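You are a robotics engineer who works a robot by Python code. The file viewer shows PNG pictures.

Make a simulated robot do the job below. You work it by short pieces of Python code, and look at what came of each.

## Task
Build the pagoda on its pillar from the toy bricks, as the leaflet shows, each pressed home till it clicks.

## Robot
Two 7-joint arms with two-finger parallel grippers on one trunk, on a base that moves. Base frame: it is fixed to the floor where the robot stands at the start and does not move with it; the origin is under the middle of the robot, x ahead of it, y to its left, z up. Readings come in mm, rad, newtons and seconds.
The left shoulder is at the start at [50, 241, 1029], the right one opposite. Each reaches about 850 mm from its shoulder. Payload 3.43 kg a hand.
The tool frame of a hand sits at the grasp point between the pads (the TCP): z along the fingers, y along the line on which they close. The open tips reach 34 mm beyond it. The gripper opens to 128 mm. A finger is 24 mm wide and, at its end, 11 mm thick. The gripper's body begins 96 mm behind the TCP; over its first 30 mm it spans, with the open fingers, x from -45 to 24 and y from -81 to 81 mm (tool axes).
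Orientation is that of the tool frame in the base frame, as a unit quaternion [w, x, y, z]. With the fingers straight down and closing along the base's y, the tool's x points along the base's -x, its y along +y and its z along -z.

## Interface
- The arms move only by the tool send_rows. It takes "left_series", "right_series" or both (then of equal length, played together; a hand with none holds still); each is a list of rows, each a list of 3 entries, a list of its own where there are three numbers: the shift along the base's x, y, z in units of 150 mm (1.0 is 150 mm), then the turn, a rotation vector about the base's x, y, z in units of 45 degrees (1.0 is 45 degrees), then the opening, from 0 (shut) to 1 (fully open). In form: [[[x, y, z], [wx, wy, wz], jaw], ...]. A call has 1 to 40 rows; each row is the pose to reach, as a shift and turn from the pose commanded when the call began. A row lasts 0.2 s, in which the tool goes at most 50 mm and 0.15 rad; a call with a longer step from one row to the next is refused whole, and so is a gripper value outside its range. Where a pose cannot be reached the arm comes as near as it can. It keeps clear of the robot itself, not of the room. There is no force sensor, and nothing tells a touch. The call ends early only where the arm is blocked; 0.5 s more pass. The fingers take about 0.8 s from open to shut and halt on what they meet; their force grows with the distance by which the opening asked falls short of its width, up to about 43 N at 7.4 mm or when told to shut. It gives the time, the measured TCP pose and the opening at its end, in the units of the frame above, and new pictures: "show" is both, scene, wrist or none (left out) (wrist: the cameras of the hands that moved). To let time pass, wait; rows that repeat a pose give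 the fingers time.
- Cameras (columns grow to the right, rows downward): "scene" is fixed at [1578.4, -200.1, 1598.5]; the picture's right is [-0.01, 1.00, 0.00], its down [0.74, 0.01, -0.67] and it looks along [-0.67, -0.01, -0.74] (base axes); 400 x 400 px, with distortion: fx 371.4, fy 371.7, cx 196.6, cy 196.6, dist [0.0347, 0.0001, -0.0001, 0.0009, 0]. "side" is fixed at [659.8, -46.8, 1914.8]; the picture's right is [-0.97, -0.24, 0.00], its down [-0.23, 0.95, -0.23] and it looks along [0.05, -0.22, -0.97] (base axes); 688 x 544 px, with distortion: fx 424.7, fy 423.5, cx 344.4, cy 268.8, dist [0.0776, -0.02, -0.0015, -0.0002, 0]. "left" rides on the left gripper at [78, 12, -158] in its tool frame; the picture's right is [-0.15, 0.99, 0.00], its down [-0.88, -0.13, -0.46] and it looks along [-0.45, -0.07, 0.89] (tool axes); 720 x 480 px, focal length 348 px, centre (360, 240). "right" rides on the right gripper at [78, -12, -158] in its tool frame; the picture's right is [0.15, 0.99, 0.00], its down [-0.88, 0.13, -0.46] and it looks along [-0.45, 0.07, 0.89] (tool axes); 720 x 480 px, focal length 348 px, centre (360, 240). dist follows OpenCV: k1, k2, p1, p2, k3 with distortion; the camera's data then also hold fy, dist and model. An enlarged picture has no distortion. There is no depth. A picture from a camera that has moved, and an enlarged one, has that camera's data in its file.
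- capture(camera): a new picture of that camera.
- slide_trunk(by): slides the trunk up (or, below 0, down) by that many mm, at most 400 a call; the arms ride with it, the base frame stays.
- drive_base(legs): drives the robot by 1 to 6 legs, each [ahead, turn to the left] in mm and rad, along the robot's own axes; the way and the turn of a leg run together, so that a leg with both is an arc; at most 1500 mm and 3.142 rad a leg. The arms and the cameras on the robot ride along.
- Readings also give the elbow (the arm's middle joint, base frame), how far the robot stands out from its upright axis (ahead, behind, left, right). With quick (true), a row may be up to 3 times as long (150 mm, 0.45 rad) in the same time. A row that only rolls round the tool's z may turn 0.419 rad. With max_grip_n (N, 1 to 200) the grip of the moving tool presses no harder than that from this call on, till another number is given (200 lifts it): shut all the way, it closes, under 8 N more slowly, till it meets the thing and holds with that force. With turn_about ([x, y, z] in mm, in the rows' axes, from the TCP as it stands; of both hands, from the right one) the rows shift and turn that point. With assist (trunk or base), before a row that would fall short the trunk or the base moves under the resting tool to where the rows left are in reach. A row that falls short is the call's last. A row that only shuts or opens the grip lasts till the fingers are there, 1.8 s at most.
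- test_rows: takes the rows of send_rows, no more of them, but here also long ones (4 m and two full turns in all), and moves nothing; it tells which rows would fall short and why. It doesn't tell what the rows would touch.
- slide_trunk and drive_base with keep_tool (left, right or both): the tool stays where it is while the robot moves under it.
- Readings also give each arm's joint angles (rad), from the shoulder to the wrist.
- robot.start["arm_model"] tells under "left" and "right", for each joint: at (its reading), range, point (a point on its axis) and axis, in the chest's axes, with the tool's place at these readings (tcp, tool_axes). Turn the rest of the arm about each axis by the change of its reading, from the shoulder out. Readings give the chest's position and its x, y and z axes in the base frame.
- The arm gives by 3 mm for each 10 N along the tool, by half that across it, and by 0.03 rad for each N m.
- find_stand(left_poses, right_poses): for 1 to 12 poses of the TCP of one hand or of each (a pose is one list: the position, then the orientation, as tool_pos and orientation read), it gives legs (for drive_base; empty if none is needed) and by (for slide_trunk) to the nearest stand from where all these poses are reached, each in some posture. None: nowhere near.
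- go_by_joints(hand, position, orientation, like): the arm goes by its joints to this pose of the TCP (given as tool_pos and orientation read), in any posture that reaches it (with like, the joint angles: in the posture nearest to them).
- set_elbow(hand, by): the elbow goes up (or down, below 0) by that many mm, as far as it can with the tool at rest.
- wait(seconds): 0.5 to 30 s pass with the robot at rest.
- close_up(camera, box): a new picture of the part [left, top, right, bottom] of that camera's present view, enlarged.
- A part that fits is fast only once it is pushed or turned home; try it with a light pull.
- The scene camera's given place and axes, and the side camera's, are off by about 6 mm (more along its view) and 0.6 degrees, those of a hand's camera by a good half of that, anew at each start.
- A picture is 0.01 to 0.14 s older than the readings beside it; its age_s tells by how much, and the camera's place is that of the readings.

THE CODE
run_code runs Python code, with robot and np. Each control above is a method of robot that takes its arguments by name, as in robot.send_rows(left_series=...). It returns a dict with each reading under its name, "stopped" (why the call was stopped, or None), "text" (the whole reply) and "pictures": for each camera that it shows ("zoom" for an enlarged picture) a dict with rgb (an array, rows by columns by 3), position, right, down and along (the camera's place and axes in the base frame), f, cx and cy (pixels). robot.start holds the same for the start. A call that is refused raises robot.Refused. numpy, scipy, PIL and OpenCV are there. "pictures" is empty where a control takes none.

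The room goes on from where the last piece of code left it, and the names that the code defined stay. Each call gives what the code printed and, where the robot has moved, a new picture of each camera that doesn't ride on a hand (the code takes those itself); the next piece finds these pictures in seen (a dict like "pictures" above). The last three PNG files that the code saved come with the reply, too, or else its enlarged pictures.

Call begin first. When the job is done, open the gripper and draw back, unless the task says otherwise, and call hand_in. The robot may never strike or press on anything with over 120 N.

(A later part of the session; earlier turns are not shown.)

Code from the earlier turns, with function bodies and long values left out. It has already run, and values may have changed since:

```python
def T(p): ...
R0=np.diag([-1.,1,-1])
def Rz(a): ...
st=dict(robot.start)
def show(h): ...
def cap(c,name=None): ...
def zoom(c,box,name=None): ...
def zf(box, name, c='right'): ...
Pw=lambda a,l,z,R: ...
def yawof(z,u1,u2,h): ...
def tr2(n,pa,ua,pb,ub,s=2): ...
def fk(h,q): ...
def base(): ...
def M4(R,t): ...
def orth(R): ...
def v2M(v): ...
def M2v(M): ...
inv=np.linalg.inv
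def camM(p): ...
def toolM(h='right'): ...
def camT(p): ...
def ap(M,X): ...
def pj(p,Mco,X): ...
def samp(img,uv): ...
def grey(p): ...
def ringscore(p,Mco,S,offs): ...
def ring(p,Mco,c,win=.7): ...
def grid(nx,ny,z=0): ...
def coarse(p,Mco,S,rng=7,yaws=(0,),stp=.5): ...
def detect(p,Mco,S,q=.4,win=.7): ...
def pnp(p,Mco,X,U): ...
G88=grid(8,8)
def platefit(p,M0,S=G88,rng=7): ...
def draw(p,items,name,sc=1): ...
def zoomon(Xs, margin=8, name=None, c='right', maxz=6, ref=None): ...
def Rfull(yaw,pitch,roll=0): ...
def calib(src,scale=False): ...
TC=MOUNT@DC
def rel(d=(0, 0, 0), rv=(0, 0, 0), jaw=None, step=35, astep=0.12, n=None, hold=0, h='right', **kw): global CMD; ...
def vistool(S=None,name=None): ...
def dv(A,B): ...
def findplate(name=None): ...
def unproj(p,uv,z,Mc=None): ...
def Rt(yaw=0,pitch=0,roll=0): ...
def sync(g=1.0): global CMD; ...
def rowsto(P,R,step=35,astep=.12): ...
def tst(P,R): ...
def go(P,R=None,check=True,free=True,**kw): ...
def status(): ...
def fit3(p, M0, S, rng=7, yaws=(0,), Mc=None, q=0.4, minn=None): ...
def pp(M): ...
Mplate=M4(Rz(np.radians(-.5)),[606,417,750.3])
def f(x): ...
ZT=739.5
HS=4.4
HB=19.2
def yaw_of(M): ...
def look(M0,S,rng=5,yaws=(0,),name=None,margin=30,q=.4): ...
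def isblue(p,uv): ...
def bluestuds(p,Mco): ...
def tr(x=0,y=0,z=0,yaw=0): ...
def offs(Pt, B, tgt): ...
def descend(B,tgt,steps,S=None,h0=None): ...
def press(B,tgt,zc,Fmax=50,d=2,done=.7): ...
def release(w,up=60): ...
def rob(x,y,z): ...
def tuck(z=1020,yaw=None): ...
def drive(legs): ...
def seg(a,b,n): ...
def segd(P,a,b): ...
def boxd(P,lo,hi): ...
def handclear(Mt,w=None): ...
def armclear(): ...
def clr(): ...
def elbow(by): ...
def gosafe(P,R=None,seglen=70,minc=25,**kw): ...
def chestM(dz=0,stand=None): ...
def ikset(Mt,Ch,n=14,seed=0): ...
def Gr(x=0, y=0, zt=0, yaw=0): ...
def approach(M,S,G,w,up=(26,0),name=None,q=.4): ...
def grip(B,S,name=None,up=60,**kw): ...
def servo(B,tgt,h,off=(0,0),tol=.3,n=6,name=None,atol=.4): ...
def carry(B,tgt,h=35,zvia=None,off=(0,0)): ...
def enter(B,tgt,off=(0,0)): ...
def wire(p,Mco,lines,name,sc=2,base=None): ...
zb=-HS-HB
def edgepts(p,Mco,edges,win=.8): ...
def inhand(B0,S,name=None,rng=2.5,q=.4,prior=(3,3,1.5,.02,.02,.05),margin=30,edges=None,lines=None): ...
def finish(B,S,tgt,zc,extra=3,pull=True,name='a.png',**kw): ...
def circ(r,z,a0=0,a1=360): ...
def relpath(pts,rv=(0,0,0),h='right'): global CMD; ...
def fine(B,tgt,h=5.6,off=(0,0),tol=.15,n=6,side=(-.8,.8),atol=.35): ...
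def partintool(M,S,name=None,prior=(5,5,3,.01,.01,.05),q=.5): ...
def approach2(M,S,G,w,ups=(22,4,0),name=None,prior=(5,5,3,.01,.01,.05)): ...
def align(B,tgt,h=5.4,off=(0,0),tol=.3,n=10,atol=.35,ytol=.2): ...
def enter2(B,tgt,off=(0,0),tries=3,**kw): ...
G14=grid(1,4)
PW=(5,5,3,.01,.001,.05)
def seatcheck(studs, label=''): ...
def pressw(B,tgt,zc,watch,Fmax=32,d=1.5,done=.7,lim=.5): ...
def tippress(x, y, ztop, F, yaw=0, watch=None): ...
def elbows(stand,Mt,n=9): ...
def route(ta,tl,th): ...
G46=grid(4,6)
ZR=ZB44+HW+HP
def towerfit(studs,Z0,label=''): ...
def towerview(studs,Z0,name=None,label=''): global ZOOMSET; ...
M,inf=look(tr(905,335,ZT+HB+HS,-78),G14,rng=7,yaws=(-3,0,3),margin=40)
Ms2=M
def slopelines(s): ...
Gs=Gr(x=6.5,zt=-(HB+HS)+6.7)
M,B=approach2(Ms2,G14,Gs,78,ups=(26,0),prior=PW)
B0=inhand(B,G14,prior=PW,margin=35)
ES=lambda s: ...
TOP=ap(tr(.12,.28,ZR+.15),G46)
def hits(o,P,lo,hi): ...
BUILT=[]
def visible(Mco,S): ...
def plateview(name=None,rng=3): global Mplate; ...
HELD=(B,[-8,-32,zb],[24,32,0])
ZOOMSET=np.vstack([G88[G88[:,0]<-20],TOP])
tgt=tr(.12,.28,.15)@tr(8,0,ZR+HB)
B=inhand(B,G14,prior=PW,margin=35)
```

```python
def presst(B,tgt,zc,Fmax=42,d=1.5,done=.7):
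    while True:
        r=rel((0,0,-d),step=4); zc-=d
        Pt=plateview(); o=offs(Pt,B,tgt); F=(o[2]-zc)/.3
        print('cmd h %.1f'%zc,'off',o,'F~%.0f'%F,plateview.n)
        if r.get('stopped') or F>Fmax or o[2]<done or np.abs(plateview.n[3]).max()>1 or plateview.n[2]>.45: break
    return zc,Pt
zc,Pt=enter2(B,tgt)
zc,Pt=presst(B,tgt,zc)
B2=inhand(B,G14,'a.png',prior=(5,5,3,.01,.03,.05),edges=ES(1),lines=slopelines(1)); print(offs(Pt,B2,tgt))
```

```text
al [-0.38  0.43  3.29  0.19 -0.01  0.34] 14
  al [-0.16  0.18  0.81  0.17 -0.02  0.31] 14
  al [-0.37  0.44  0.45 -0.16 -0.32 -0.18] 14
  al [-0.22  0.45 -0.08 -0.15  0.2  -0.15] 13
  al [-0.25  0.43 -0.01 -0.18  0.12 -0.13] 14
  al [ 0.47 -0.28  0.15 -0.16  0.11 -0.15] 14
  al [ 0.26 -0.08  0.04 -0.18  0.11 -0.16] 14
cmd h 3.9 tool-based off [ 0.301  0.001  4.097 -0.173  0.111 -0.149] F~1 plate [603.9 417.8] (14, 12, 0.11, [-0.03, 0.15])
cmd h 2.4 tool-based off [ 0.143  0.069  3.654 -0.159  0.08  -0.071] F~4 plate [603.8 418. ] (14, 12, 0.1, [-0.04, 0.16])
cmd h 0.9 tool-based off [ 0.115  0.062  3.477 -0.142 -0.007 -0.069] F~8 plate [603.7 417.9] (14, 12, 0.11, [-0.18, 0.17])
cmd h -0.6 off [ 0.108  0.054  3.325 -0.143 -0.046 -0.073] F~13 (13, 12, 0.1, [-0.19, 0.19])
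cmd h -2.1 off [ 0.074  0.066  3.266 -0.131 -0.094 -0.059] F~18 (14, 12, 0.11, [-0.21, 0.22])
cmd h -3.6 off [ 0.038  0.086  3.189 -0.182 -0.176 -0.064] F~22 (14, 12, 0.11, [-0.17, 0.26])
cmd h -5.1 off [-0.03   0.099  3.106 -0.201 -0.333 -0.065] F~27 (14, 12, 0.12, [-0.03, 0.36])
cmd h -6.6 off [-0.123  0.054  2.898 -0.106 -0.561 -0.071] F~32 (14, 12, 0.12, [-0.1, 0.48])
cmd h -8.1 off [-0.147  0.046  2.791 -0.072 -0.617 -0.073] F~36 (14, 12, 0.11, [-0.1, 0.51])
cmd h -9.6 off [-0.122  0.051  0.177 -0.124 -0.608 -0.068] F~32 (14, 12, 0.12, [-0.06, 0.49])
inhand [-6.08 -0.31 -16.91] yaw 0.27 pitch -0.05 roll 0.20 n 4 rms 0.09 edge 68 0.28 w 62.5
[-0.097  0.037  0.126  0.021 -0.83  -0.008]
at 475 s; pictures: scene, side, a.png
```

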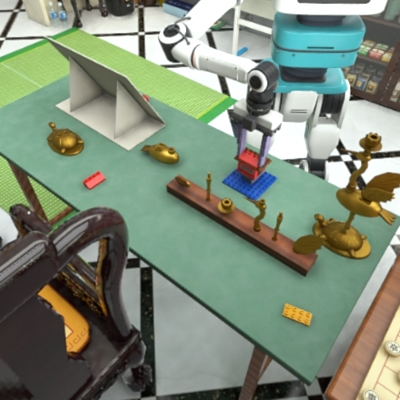

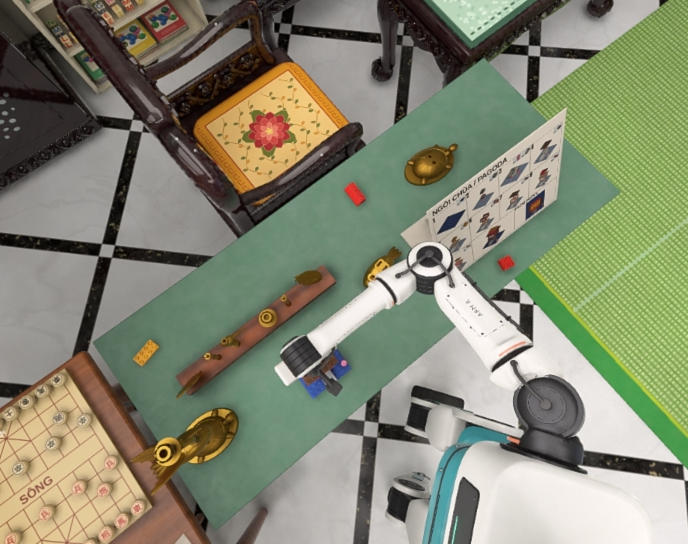

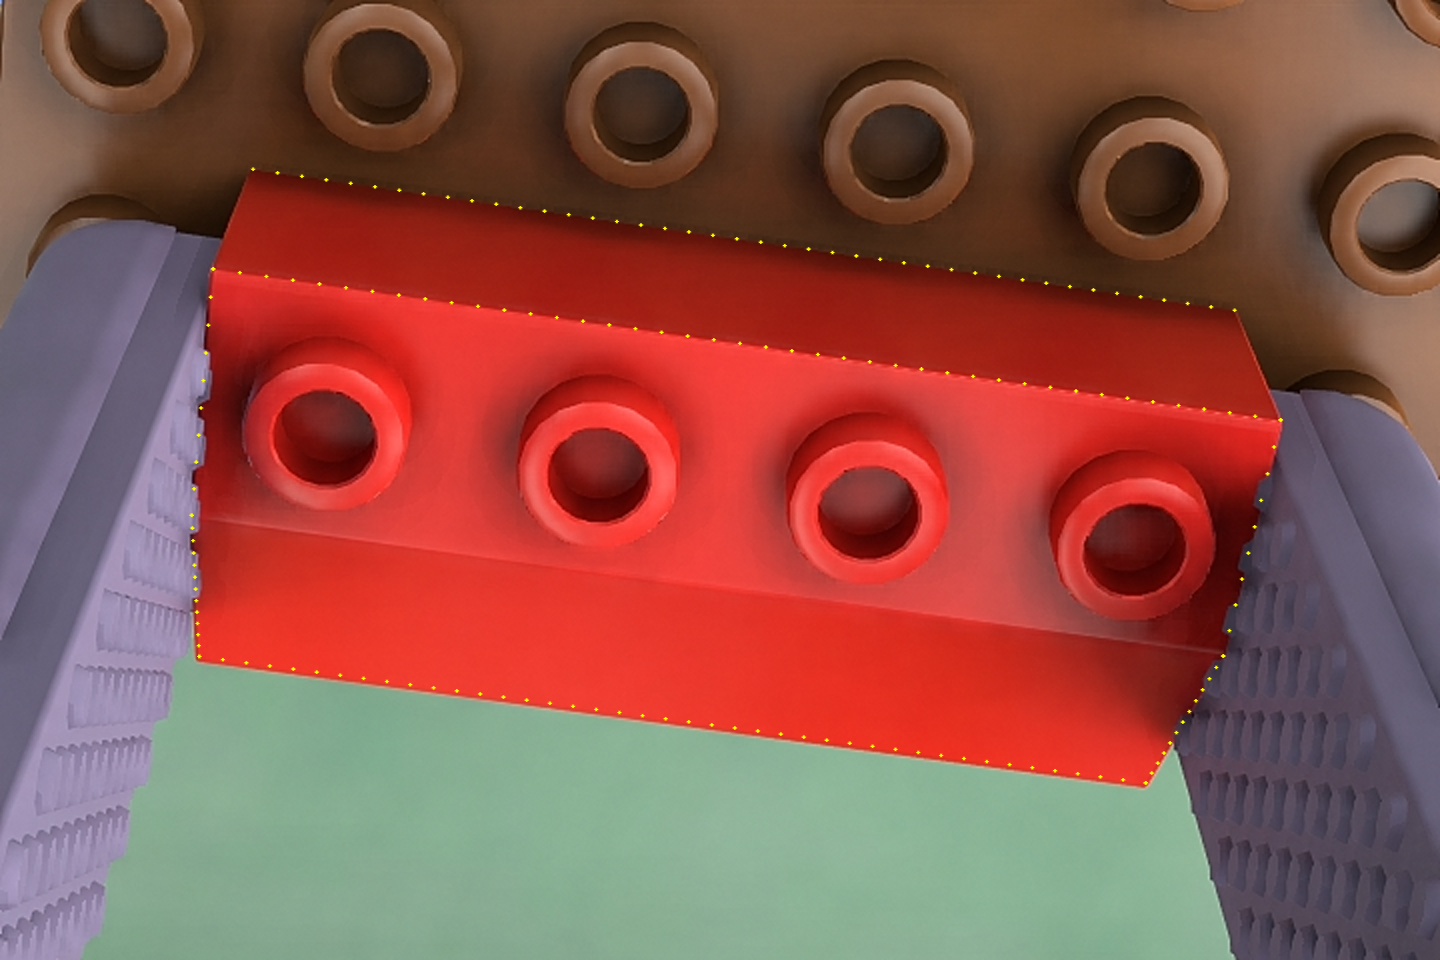

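```python
zc,Pt=descend(B,tgt,[1.5,1.2],h0=zc)
rel((0,0,-zc*.5),step=4); Pt=plateview(); print('half',offs(Pt,B,tgt),plateview.n)
rel((0,0,-zc*.5),step=4); Pt=plateview(); print('unloaded',offs(Pt,B,tgt),plateview.n)
release(80,45); HELD=None
BUILT=[([0,-32,ZR-HS],[16,32,ZR+HB-HS]),([16,-32,ZR-HS],[32,32,ZR+3])]
Pt=plateview('a.png'); print(plateview.n)
SRb=G14+[8,0,ZR+HB]
seatcheck(ap(tr(.12,.28,.15),SRb),'back slope')
gosafe([605,420,965],Rt(-91)); ZOOMSET=np.vstack([G88,TOP]); Pt=plateview('b.png'); print(plateview.n); seatcheck(ap(tr(.12,.28,.15),SRb),'back slope')
```

```text
cmd h -11.1 tool-based off [-0.124  0.086  0.162 -0.168 -0.59  -0.068] F~37 plate [604.7 417.3] (14, 12, 0.12, [-0.09, 0.43])
cmd h -12.3 tool-based off [-0.128  0.093  0.155 -0.201 -0.594 -0.07 ] F~41 plate [604.7 417.3] (14, 12, 0.12, [-0.07, 0.47])
half [-0.134  0.065  0.219 -0.184 -0.584 -0.073] (14, 12, 0.15, [-0.08, 0.55])
unloaded [-0.109  0.044  0.157 -0.181 -0.541 -0.087] (14, 12, 0.14, [0.03, 0.6])
(14, 16, 0.13, [-0.02, 0.62])
  seat back slope n 4 mean [-0.1   0.11] sd [0.02 0.04]
(17, 15, 0.08, [0.12, 0.45])
  seat back slope n 4 mean [-0.13  0.06] sd [0.01 0.04]
at 484 s; pictures: scene, side, a.png, b.png
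```

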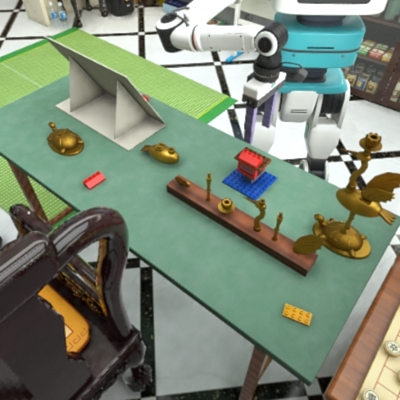

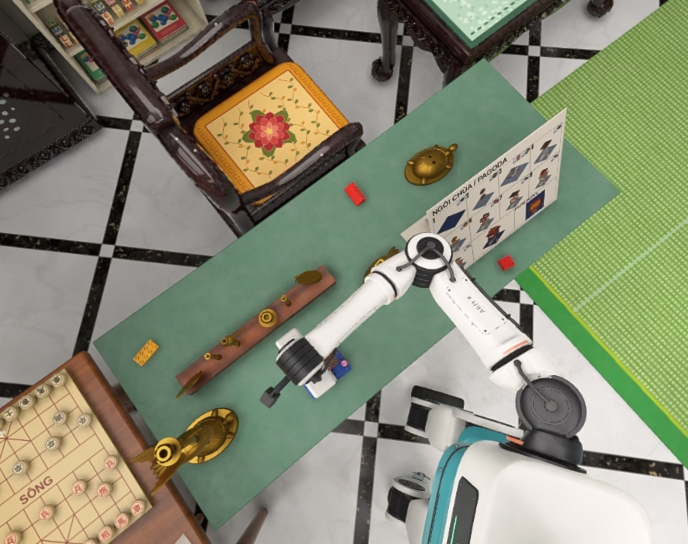

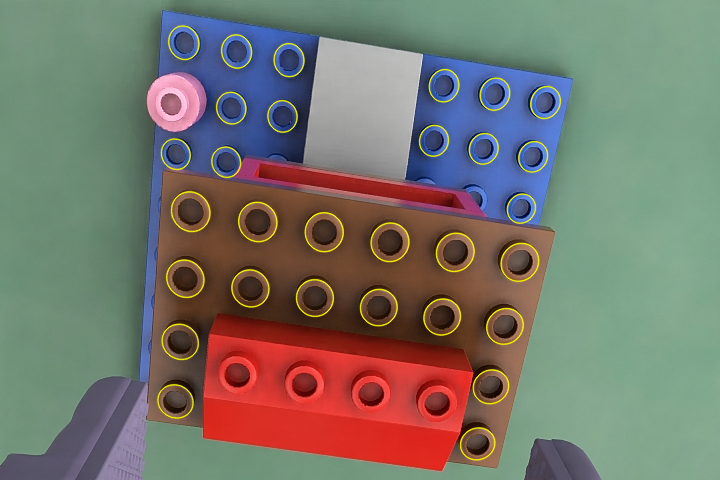

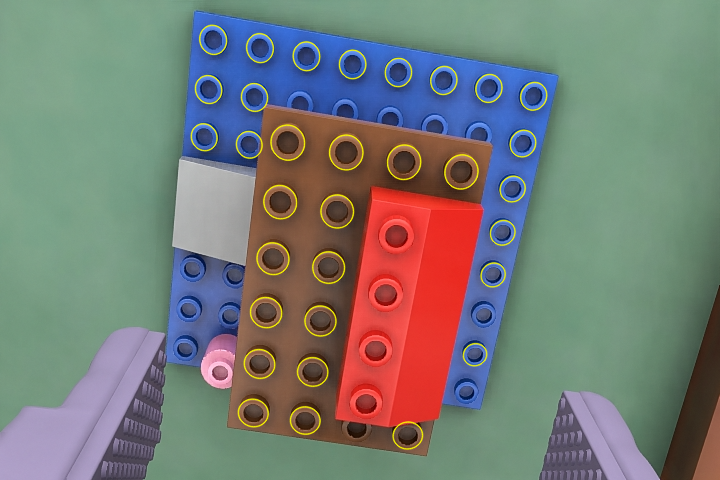

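```python
gosafe([605,418,1000],Rt(-30)); gosafe([610,320,1000],Rt(-20))
drive([(112,0)]); clr()
gosafe([720,260,1000],Rt(-50)); clr()
gosafe([850,120,1000],Rt(-85)); clr()
gosafe([915,33,960],Rt(-91.4)); clr(); status()
for o in ikset(M4(Rt(-91.4),[915,33,780]),chestM(),8): print(o[1].round(2),o[2].round(),o[3])
print(handclear(M4(Rt(-91.4),[915,33,780]),78),tst([915,33,780],Rt(-91.4)))
```

```text
base [220.4 393.3  35. ]
arm {'leaflet': 117, 'crane': 277, 'rack': 290, 'chair': 388} hand {'leaflet': 294, 'crane': 208, 'rack': 92, 'chair': 317} elbow [ 682.   90. 1178.]
arm {'leaflet': 161, 'crane': 398, 'rack': 315, 'chair': 384} hand {'leaflet': 182, 'crane': 326, 'rack': 109, 'chair': 283} elbow [ 596.  -14. 1220.]
arm {'leaflet': 164, 'crane': 462, 'rack': 376, 'chair': 343} hand {'leaflet': 124, 'crane': 478, 'rack': 199, 'chair': 237} elbow [ 587.  -23. 1224.]
arm {'leaflet': 136, 'crane': 462, 'rack': 389, 'chair': 342} hand {'leaflet': 140, 'crane': 575, 'rack': 250, 'chair': 176} elbow [ 618.   -1. 1201.]
cmd [914.783  32.823 959.955] read-cmd [-1.23  -1.005 -0.255  0.001  0.218  0.049] w 80.3 j [1.08, 1.484, -1.079, 1.054, -1.607, 1.559, -1.368] elbow [ 618.   -1. 1201.] chest z 1215.5
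[ 1.18  1.25 -1.89  0.75 -1.1   1.02 -1.54] [ 655.   50. 1165.] {'leaflet': 61, 'crane': 462, 'rack': 278, 'chair': 226}
[ 0.66  1.23 -0.97  0.75 -1.56  1.19 -1.5 ] [ 636.   39. 1128.] {'leaflet': 33, 'crane': 462, 'rack': 273, 'chair': 226}
{'leaflet': 145, 'crane': 571, 'rack': 189, 'chair': 60} every row is in reach
at 497 s; pictures: scene, side
```

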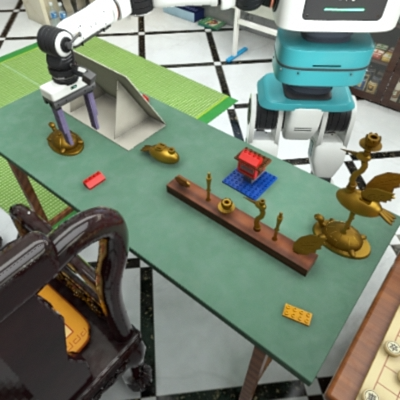

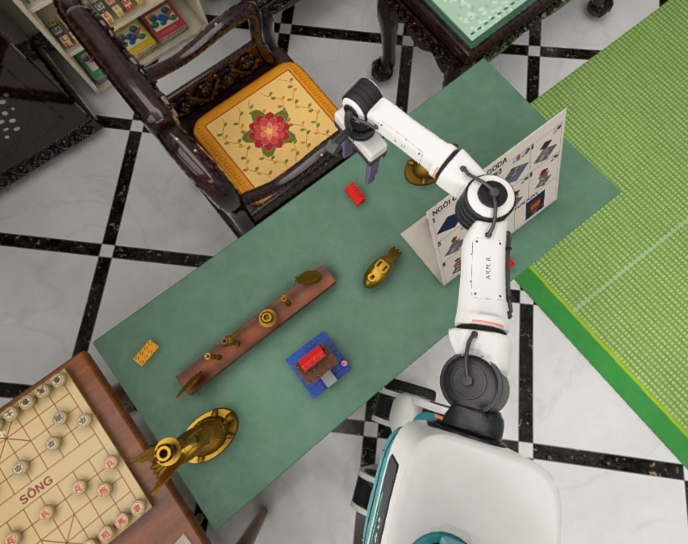

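```python
elbow(40); clr()
gosafe([915,33,870],Rt(-91.4)); clr(); elbow(40); clr(); status()
M,inf=look(tr(915.5,26,ZT+HB+HS,-91.4),G14,rng=7,yaws=(-3,0,3),margin=40); print(pp(M),inf['n'],inf['rms']); Ms1=M
wire(inf['p'],inf['Mco'],slopelines(-1),'a.png')
Gs1=Gr(x=-6.5,zt=-(HB+HS)+6.7)
gosafe((M@Gs1)[:3,3]+[0,0,40],(M@Gs1)[:3,:3]); clr(); elbow(30); clr(); status()
```

```text
arm {'leaflet': 147, 'crane': 464, 'rack': 391, 'chair': 340} hand {'leaflet': 140, 'crane': 575, 'rack': 250, 'chair': 176} elbow [ 617.   -1. 1223.]
arm {'leaflet': 107, 'crane': 464, 'rack': 334, 'chair': 295} hand {'leaflet': 132, 'crane': 570, 'rack': 209, 'chair': 96} elbow [ 632.   17. 1208.]
arm {'leaflet': 125, 'crane': 466, 'rack': 336, 'chair': 294} hand {'leaflet': 132, 'crane': 570, 'rack': 209, 'chair': 96} elbow [ 643.   28. 1235.]
cmd [914.931  33.243 870.075] read-cmd [-0.138  1.7    0.725  0.023 -0.031 -0.039] w 80.3 j [1.773, 1.354, -2.391, 0.955, -1.143, 1.103, -1.452] elbow [ 643.   28. 1235.] chest z 1233.8
[920.81 25.77 763.10] yaw -92.92 pitch 0.00 roll 0.00 4 0.05
arm {'leaflet': 97, 'crane': 466, 'rack': 306, 'chair': 261} hand {'leaflet': 139, 'crane': 574, 'rack': 203, 'chair': 59} elbow [ 663.   52. 1202.]
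arm {'leaflet': 107, 'crane': 465, 'rack': 306, 'chair': 261} hand {'leaflet': 139, 'crane': 574, 'rack': 203, 'chair': 59} elbow [ 670.   64. 1218.]
cmd [921.123  32.267 820.32 ] read-cmd [ 0.007 -0.241  0.88   0.007 -0.023  0.077] w 80.3 j [1.616, 1.199, -2.58, 0.789, -0.766, 0.962, -1.587] elbow [ 670.   64. 1218.] chest z 1228.3
at 505 s; pictures: scene, side, a.png
```

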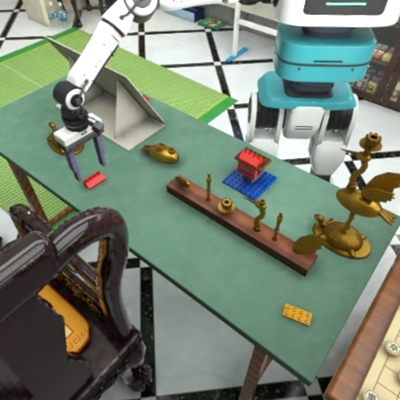

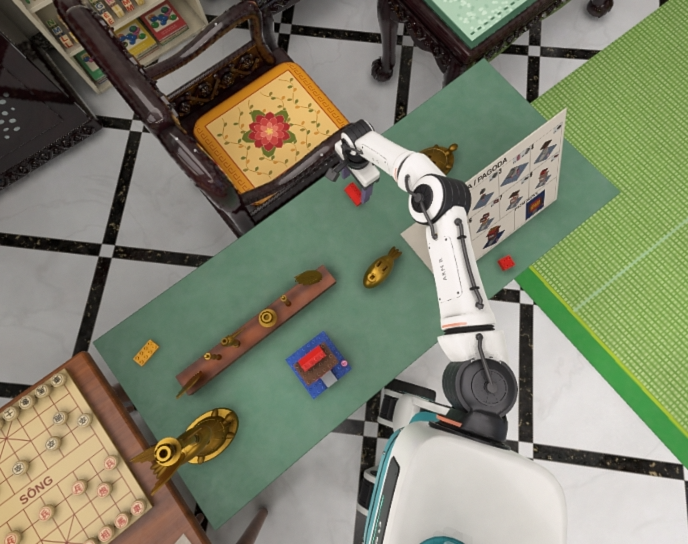

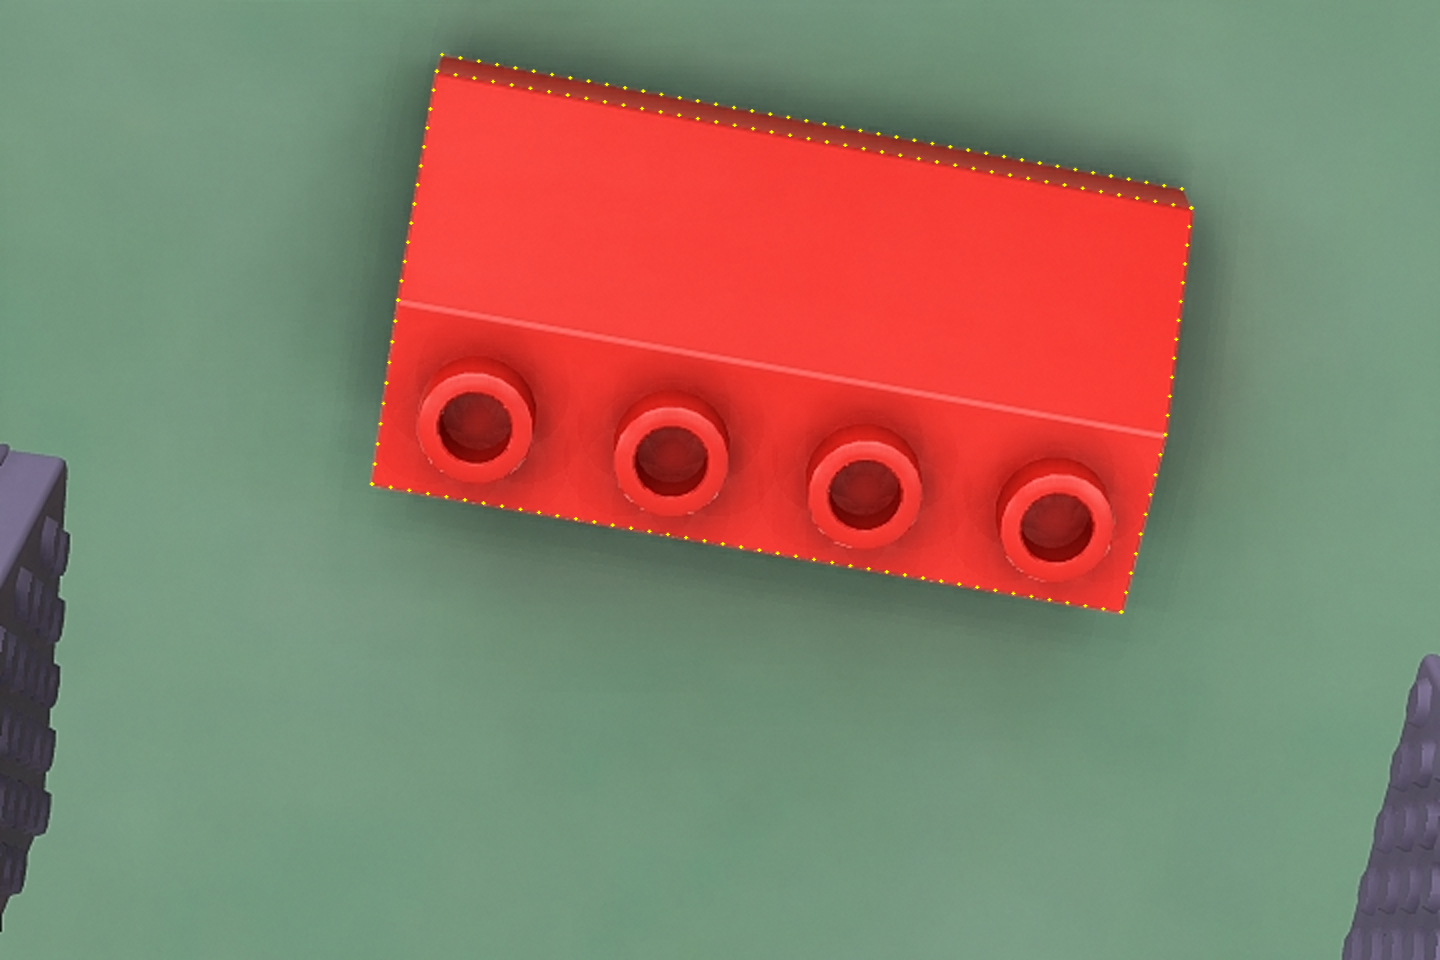

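```python
M,B=approach2(Ms1,G14,Gs1,78,ups=(26,0),prior=PW); clr()
B0=inhand(B,G14,prior=PW,margin=35)
Be=inhand(B0,G14,prior=(5,5,3,.01,.03,.05),edges=ES(-1))
rel(jaw=0,hold=1); B=inhand(B0,G14,prior=PW,margin=35)
rel((0,0,70),step=20); clr(); B=inhand(B,G14,prior=PW,margin=35); Be2=inhand(B,G14,'a.png',prior=(5,5,3,.01,.03,.05),edges=ES(-1),lines=slopelines(-1))
gosafe([915,35,960]); gosafe([850,120,1000],Rt(-85)); gosafe([720,260,1000],Rt(-50)); gosafe([680,380,1000],Rt(0)); clr()
drive([(-110,0)]); clr(); status()
```

```text
to grasp (part axes) [ -0.113  -0.961 -25.155  -0.074  -0.06   -0.011] n 4 98
to grasp (part axes) [ 0.29  -0.104 -0.362 -0.013  0.012  0.104] n 4 81
arm {'leaflet': 81, 'crane': 466, 'rack': 280, 'chair': 224} hand {'leaflet': 149, 'crane': 574, 'rack': 193, 'chair': 54} elbow [ 675.   77. 1185.]
inhand [6.77 -0.09 -17.45] yaw 0.13 pitch 0.01 roll 0.05 n 4 rms 0.03 edge 0 0.00 w 78.5
inhand [6.75 -0.10 -17.40] yaw 0.08 pitch -0.53 roll -0.05 n 4 rms 0.05 edge 68 0.07 w 78.5
inhand [6.99 -0.28 -15.39] yaw 0.15 pitch 0.01 roll 0.05 n 4 rms 0.03 edge 0 0.00 w 62.2
arm {'leaflet': 112, 'crane': 464, 'rack': 326, 'chair': 287} hand {'leaflet': 137, 'crane': 573, 'rack': 209, 'chair': 85} elbow [ 652.   33. 1217.]
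inhand [6.96 -0.26 -15.39] yaw 0.16 pitch 0.01 roll 0.05 n 4 rms 0.03 edge 0 0.00 w 62.2
inhand [6.90 -0.27 -15.28] yaw 0.13 pitch -0.55 roll -0.04 n 4 rms 0.05 edge 68 0.14 w 62.2
arm {'leaflet': 195, 'crane': 281, 'rack': 300, 'chair': 411} hand {'leaflet': 298, 'crane': 206, 'rack': 110, 'chair': 357} elbow [ 677.   81. 1266.]
base [134.3 330.9  35.2]
arm {'leaflet': 214, 'crane': 340, 'rack': 341, 'chair': 487} hand {'leaflet': 245, 'crane': 267, 'rack': 188, 'chair': 442} elbow [ 584.   16. 1267.]
cmd [ 590.161  315.467 1000.   ] read-cmd [ 0.  0.  0.  0. -0. -0.] w 62.2 j [1.927, 1.148, -1.937, 2.182, -1.477, 1.454, -1.525] elbow [ 584.   16. 1267.] chest z 1225.4
at 521 s; pictures: scene, side, a.png
```

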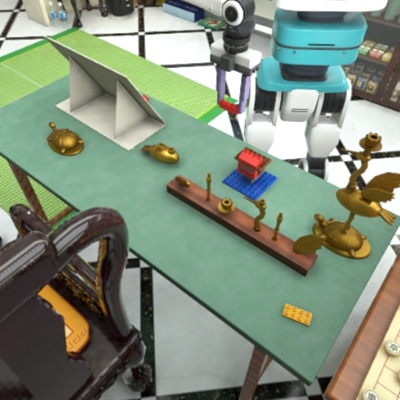

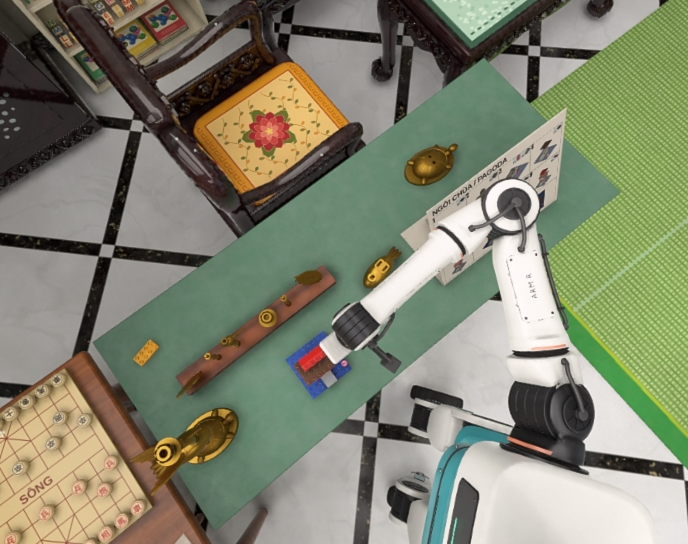

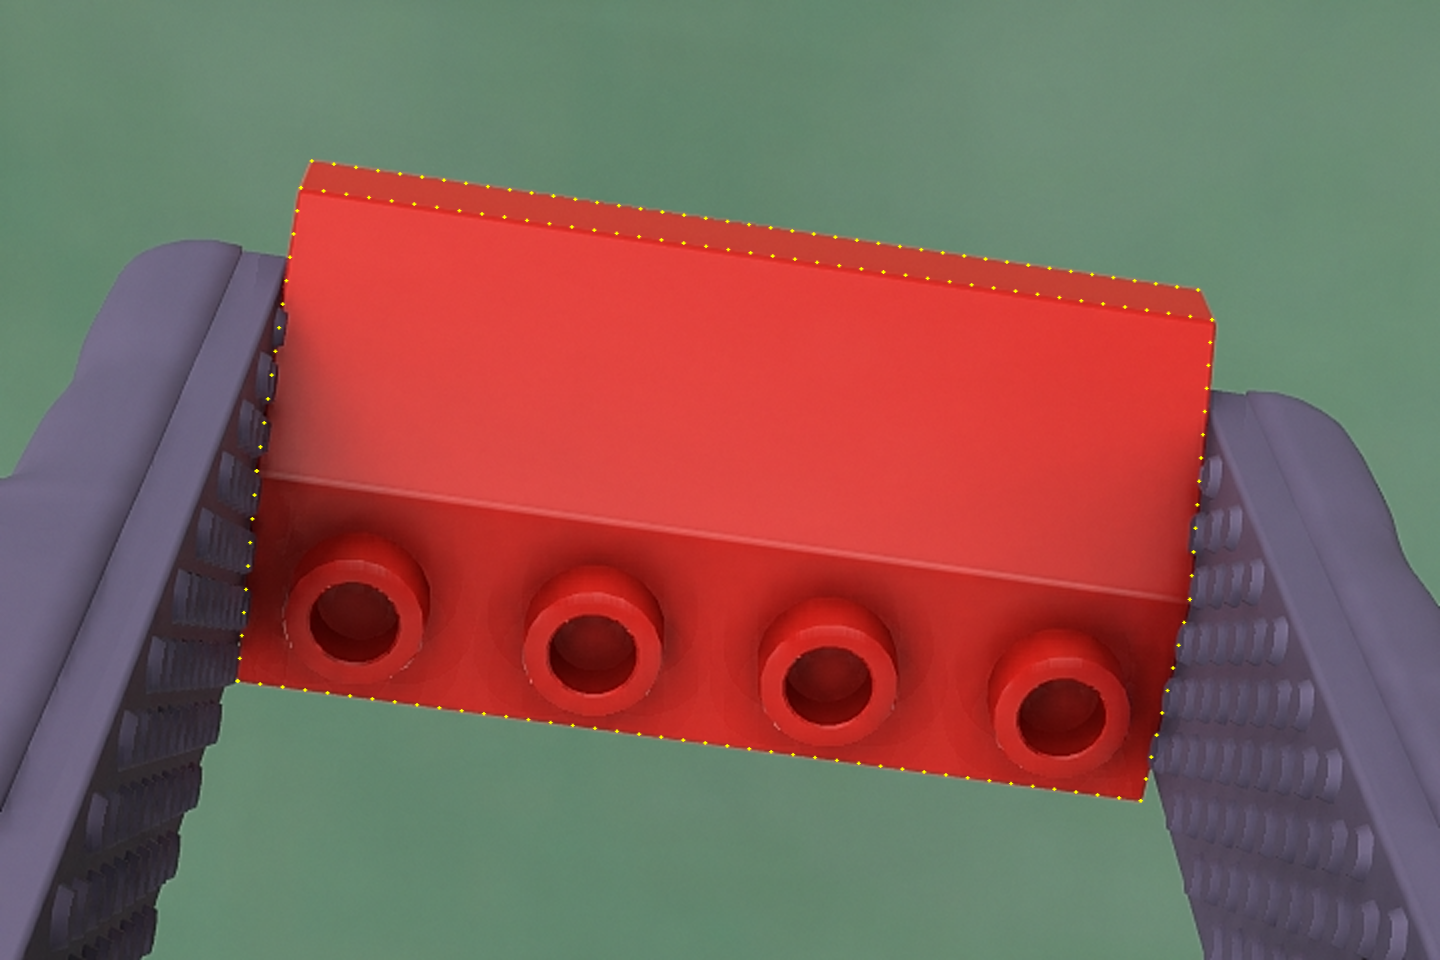

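```python
RB=ap(tr(.12-.11,.28+.08,.15),SRb)
TOP=np.vstack([[s for s in ap(tr(.12,.28,ZR+.15),G46) if s[0]<0 or abs(s[1])>35],RB])
HELD=(B,[-24,-32,zb],[8,32,0])
ZOOMSET=np.vstack([G88[G88[:,0]<-20],TOP])
tgt=tr(.12,.28,.15)@tr(-8,0,ZR+HB)
gosafe([610,417,975],Rt(-1)); Pt=plateview('b.png',rng=6); Pt=plateview(); print(pp(Mplate),plateview.n)
carry(B,tgt,35,975,off=(-2.5,0))
Pt=servo(B,tgt,35,off=(-2.5,0),n=1,tol=.8)
B=inhand(B,G14,prior=PW,margin=35)
Pt=servo(B,tgt,26,off=(-1.5,0),n=2,tol=.6)
Pt=servo(B,tgt,9,off=(-1,0),n=1,tol=.6,name='a.png')
```

```text
[603.62 418.10 750.30] yaw -1.33 pitch 0.00 roll 0.00 (14, 18, 0.1, [0.13, 0.48])
arm {'leaflet': 206, 'crane': 212, 'rack': 261, 'chair': 448} hand {'leaflet': 329, 'crane': 156, 'rack': 163, 'chair': 426} elbow [ 624.  137. 1242.]
  off [-0.582  1.668 -0.2    0.02  -0.385  0.055] (15, 1, 0.08, [0.07, 0.76])
  off [-0.129  0.634 -0.139  0.056 -0.378  0.051] (14, 1, 0.08, [0.05, 0.66])
inhand [6.95 -0.23 -15.59] yaw 0.24 pitch 0.01 roll 0.04 n 4 rms 0.03 edge 0 0.00 w 62.2
  off [-1.163  0.654  8.673  0.052 -0.387  0.135] (14, 1, 0.08, [0.05, 0.67])
  off [ 0.823 -1.634 -0.77  -0.052  0.53   0.138] (14, 0, 0.07, [-0.17, 0.19])
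  off [-0.668  0.265  0.745  0.088 -0.352 -0.404] (14, 1, 0.08, [0.17, 0.64])
  off [-1.177  0.281 17.754  0.081 -0.357 -0.405] (14, 1, 0.09, [0.17, 0.65])
  off [-0.934  0.732 -0.462  0.149 -0.403  0.147] (15, 4, 0.13, [-0.04, 0.73])
at 528 s; pictures: scene, side, b.png, a.png
```

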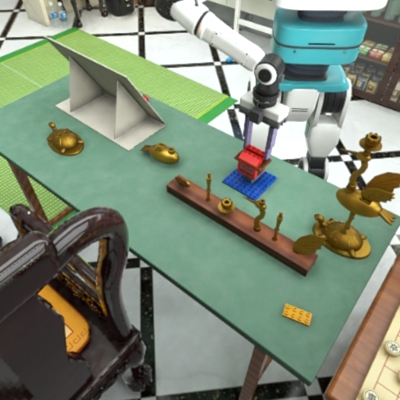

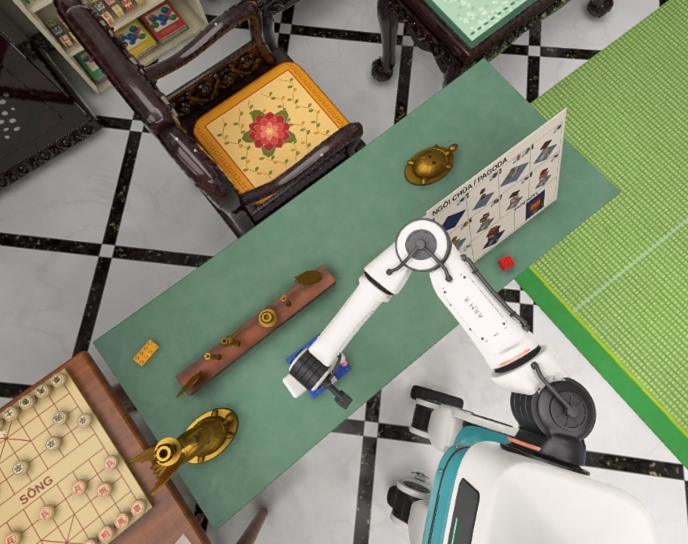

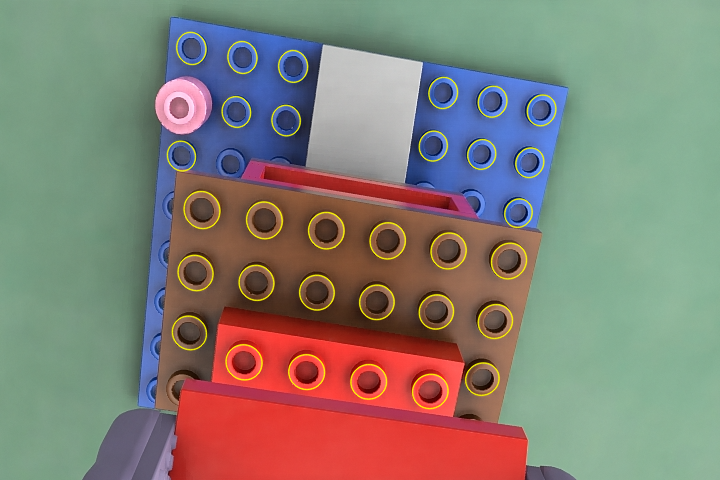

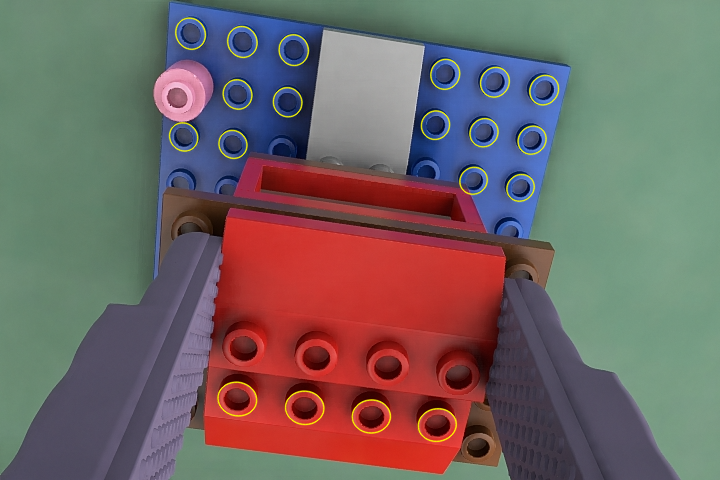

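```python
zc,Pt=enter2(B,tgt,off=(-.15,0),atol=.5)
zc,Pt=presst(B,tgt,zc)
B2=inhand(B,G14,'a.png',prior=(5,5,3,.01,.03,.05),edges=ES(-1),lines=slopelines(-1)); print(offs(Pt,B2,tgt))
```

```text
al [-1.77  0.73  3.08  0.14 -0.39  0.14] 14
  al [ 1.37  0.6   0.58 -0.14  0.53 -0.  ] 13
  al [-1.71  0.08 -0.57  0.09 -0.4   0.04] 14
  al [1.74 0.07 0.43 0.21 0.36 0.05] 14
  al [-1.13  0.3   0.72  0.15 -0.45 -0.04] 13
  al [-0.78  0.47  0.74 -0.16 -0.1  -0.03] 14
  al [-1.06  0.42  0.66 -0.18 -0.07 -0.01] 14
  al [-0.65 -0.32 -0.33 -0.19 -0.08 -0.01] 13
  al [-0.42 -0.36 -0.56 -0.19 -0.04 -0.02] 14
  al [-0.43 -0.39 -0.52 -0.19 -0.06 -0.01] 14
  al [ 0.22  0.2   0.56 -0.2  -0.08 -0.04] 13
cmd h 4.5 tool-based off [-0.138  0.068  4.005 -0.197 -0.064  0.077] F~-2 plate [603.5 417.9] (14, 4, 0.15, [0.02, 0.79])
cmd h 3.0 tool-based off [-0.154  0.041  3.794 -0.166 -0.075  0.047] F~3 plate [603.7 417.9] (13, 4, 0.14, [0.01, 0.79])
cmd h 1.5 tool-based off [-0.091  0.054  3.668 -0.158 -0.049  0.057] F~7 plate [603.8 417.9] (14, 4, 0.13, [-0.0, 0.74])
not in; retry
  al [-0.34  0.26 -0.35 -0.11 -0.82  0.04] 13
  al [-0.75 -0.03 -0.06 -0.1   0.53 -0.01] 14
  al [-0.72 -0.03 -0.19 -0.1   0.53  0.  ] 14
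  al [ 0.19 -0.25 -0.3  -0.18 -0.09  0.  ] 14
cmd h 3.6 tool-based off [ 0.146 -0.158  4.128 -0.13   0.071 -0.079] F~2 plate [603.6 417.9] (13, 4, 0.11, [0.01, 0.62])
cmd h 2.1 tool-based off [-0.09   0.041  3.698 -0.151 -0.012  0.005] F~5 plate [603.6 418. ] (14, 4, 0.12, [0.04, 0.67])
cmd h 0.6 tool-based off [-0.009  0.068  3.548 -0.148  0.03   0.   ] F~10 plate [603.7 417.6] (14, 4, 0.1, [-0.0, 0.56])
cmd h -0.9 off [0.29  0.013 3.057 0.006 0.452 0.035] F~13 (14, 4, 0.07, [-0.2, 0.14])
cmd h -2.4 off [0.354 0.028 2.851 0.036 0.517 0.046] F~17 (14, 4, 0.08, [-0.3, 0.09])
cmd h -3.9 off [0.31  0.032 2.825 0.03  0.468 0.038] F~22 (14, 4, 0.07, [-0.32, 0.1])
cmd h -5.4 off [0.302 0.052 2.673 0.009 0.448 0.025] F~27 (14, 4, 0.07, [-0.33, 0.07])
cmd h -6.9 off [0.323 0.062 2.399 0.015 0.454 0.036] F~31 (13, 4, 0.07, [-0.28, 0.09])
cmd h -8.4 off [ 0.311  0.076 -0.089 -0.075  0.461  0.032] F~28 (14, 4, 0.08, [-0.3, -0.0])
inhand [6.65 -0.28 -14.97] yaw 0.03 pitch -0.78 roll -0.31 n 4 rms 0.33 edge 68 0.63 w 62.2
[ 0.016  0.027  0.536 -0.425 -0.335 -0.17 ]
at 540 s; pictures: scene, side, a.png
```

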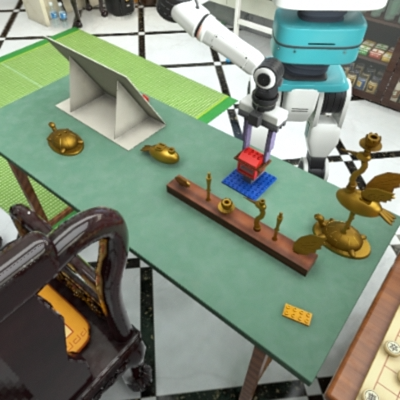

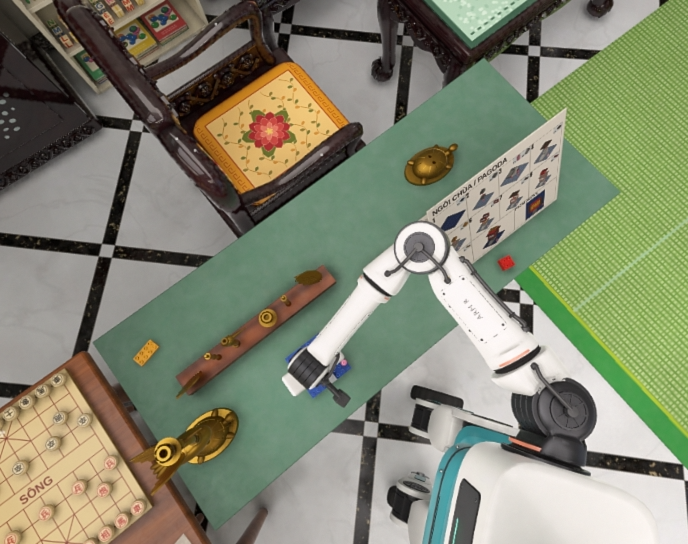

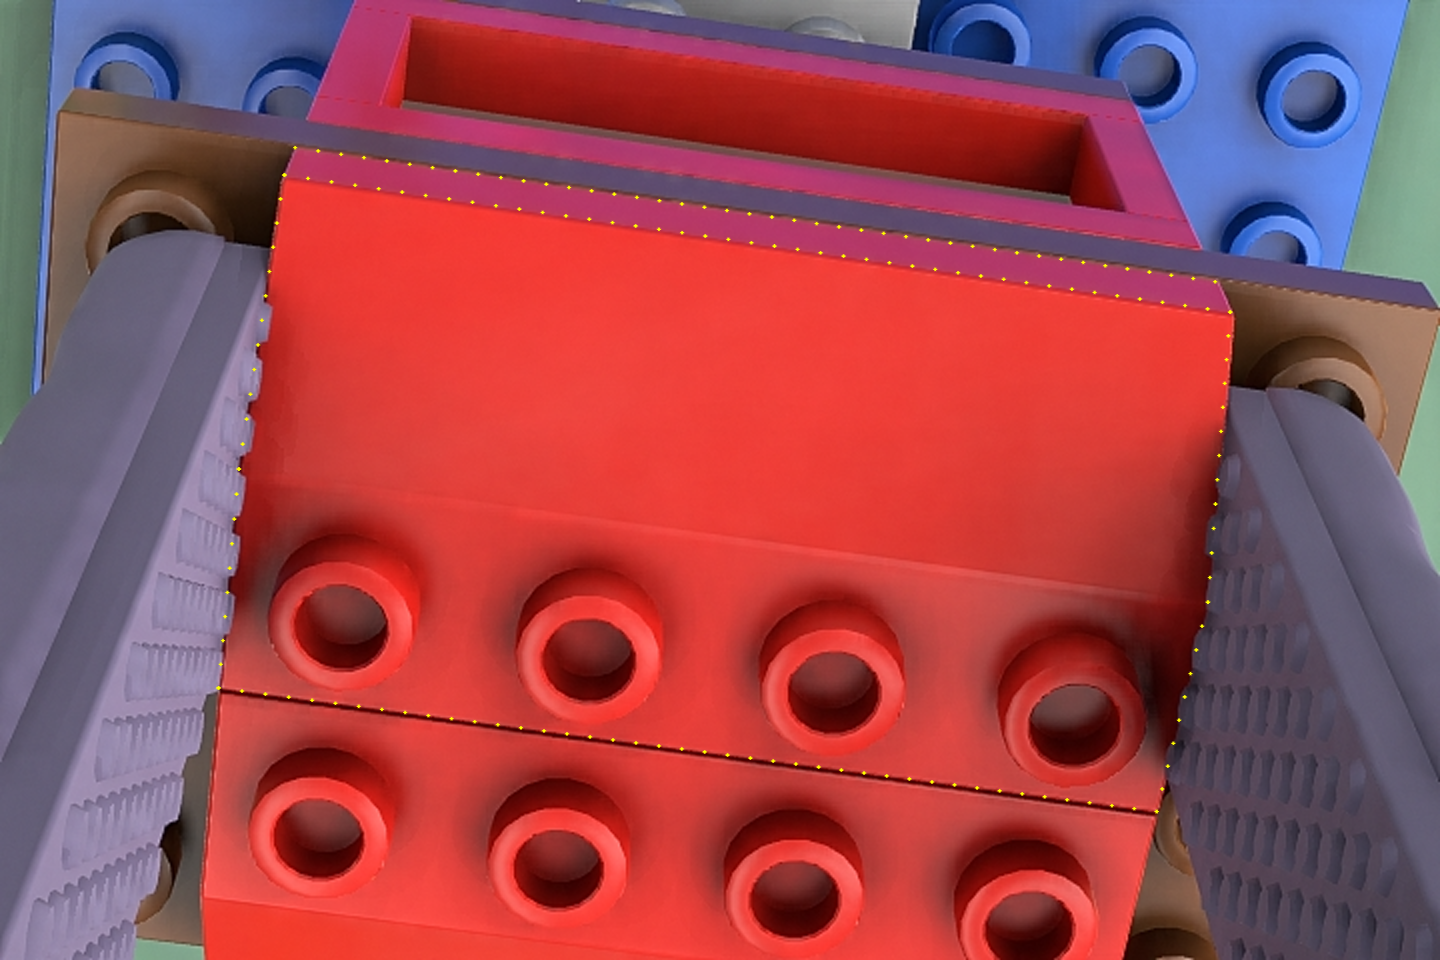

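```python
zc,Pt=descend(B,tgt,[1.5,1.2],h0=zc)
rel((0,0,-zc),step=4); Pt=plateview(); print('unloaded',offs(Pt,B,tgt),plateview.n)
release(80,50); HELD=None
BUILT=[([-16,-32,ZR-HS],[16,32,ZR+HB-HS]),([-32,-32,ZR-HS],[32,32,ZR+3])]
SRf=G14+[-8,0,ZR+HB]
TOP=np.vstack([[s for s in ap(tr(.12,.28,ZR+.15),G46) if abs(s[1])>35],RB,ap(tr(.12,.28,.15),SRf)])
ZOOMSET=np.vstack([G88[G88[:,0]<-20],TOP])
Pt=plateview(); print(plateview.n)
rel(jaw=0,hold=1)
Bt=M4(R0,[0,0,34]); tg=tr(0,0,ZR+HB)
carry(Bt,tg,30)
tippress(0,0,ZR+HB,48)
rel((0,0,45),step=20); rel(jaw=80/128,hold=3)
gosafe([600,418,975]); Pt=plateview('a.png'); print(plateview.n); seatcheck(ap(tr(.12,.28,.15),SRf),'front'); seatcheck(ap(tr(.12,.28,.15),SRb),'back')
```

```text
cmd h -9.9 tool-based off [ 0.307  0.078 -0.081 -0.07   0.451  0.026] F~33 plate [604.9 417.2] (14, 4, 0.09, [-0.31, -0.02])
cmd h -11.1 tool-based off [ 0.323  0.108 -0.199 -0.108  0.418  0.006] F~36 plate [604.9 417.2] (14, 4, 0.08, [-0.33, -0.03])
unloaded [ 0.171  0.088  0.055 -0.088  0.386  0.016] (14, 4, 0.08, [-0.01, 0.24])
(14, 16, 0.24, [-0.11, 0.33])
arm {'leaflet': 209, 'crane': 216, 'rack': 261, 'chair': 438} hand {'leaflet': 325, 'crane': 158, 'rack': 153, 'chair': 410} elbow [ 620.  133. 1247.]
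  al [-0.79  0.08 23.38 -0.18 -0.28 -0.19] 14
  al [-0.71 -0.08  2.7  -0.16 -0.27 -0.21] 14
  al [-0.04  0.68  0.23 -0.11 -0.27 -0.18] 14
tip [-0.43  0.63  0.09 -0.07 -0.29 -0.2 ] F~10
tip [-0.42  0.63  0.02 -0.01 -0.2  -0.18] F~20
tip [-0.41  0.63 -0.04  0.04 -0.2  -0.18] F~30
tip [-0.44  0.62 -0.05  0.03 -0.23 -0.17] F~40
tip [-0.44  0.62 -0.04 -0.01 -0.29 -0.18] F~50
(14, 16, 0.22, [-0.16, 0.29])
  seat front n 4 mean [0.17 0.07] sd [0.01 0.01]
  seat back n 4 mean [-0.13  0.05] sd [0.01 0.  ]
at 559 s; pictures: scene, side, a.png
```

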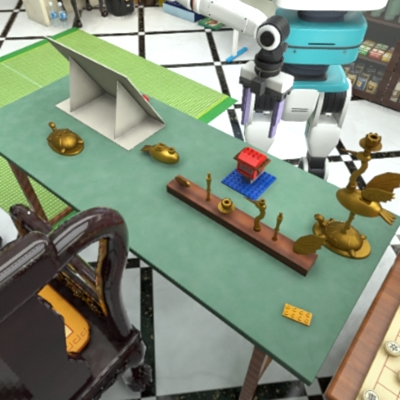

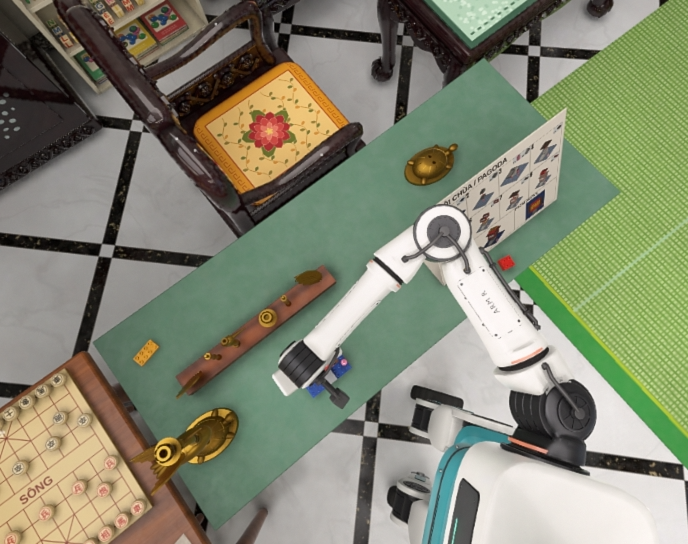

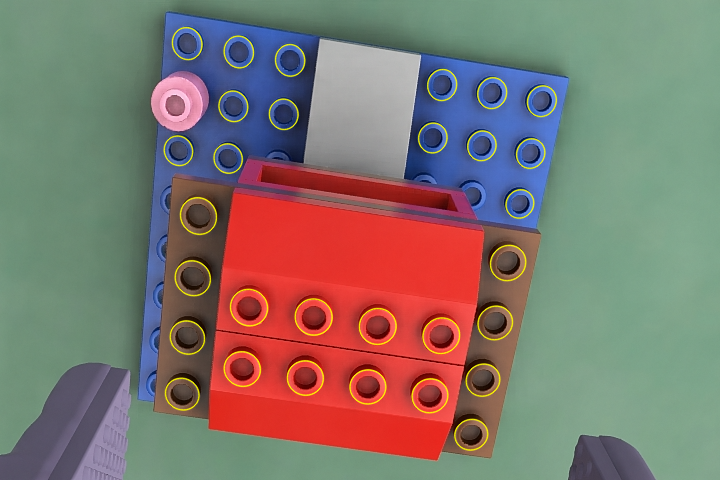

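```python
gosafe([600,418,1010])
drive([(-200,0)])
gosafe(rob(210,-430,1010),Rt(base()[2]-50)); clr(); status()
t,dh,s=route(221,597,50); print(t,dh,s)
drive([(t,0),(0,dh)])
a,l,h=base(); drive([(s-260,0)]); clr()
a,l,h=base(); ang=np.degrees(np.arctan2(597-l,221-a)); d=np.hypot(597-l,221-a); print(ang,d,h)
assert abs(ang-h)<3
drive([(d-85,0)]); clr()
a,l,h=base(); d=(220-a)/np.cos(np.radians(h)); print(d)
drive([(min(d,90),0)]); clr(); status()
```

```text
base [-31.7 214.4  35.2]
arm {'leaflet': 336, 'crane': 692, 'rack': 574, 'chair': 744} hand {'leaflet': 234, 'crane': 636, 'rack': 439, 'chair': 653} elbow [ 214. -256. 1180.]
cmd [ 387.817  -15.566 1009.805] read-cmd [-0.627  0.353 -1.105  0.211 -0.056  0.113] w 80.0 j [1.901, 2.063, -1.719, 2.447, -1.557, 1.778, -1.873] elbow [ 214. -256. 1180.] chest z 1226.5
-208.47661824480716 14.70579981994129 654.9134872510011
base [-198.5   94.    49.8]
base [ 57.1 398.4  49.7]
arm {'leaflet': 265, 'crane': 386, 'rack': 392, 'chair': 554} hand {'leaflet': 249, 'crane': 311, 'rack': 261, 'chair': 513} elbow [ 414.   10. 1184.]
50.45746952915901 257.4999761816971 49.73273661735546
base [170.  528.7  50.2]
arm {'leaflet': 207, 'crane': 251, 'rack': 323, 'chair': 458} hand {'leaflet': 335, 'crane': 177, 'rack': 157, 'chair': 408} elbow [ 525.  140. 1184.]
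78.12325878739402
base [218.5 587.8  50. ]
arm {'leaflet': 213, 'crane': 204, 'rack': 300, 'chair': 423} hand {'leaflet': 392, 'crane': 126, 'rack': 115, 'chair': 361} elbow [ 577.  197. 1183.]
cmd [ 678.642  475.282 1009.8  ] read-cmd [0. 0. 0. 0. 0. 0.] w 80.0 j [1.899, 2.061, -1.716, 2.45, -1.555, 1.782, -1.869] elbow [ 577.  197. 1183.] chest z 1226.6
at 574 s; pictures: scene, side
```

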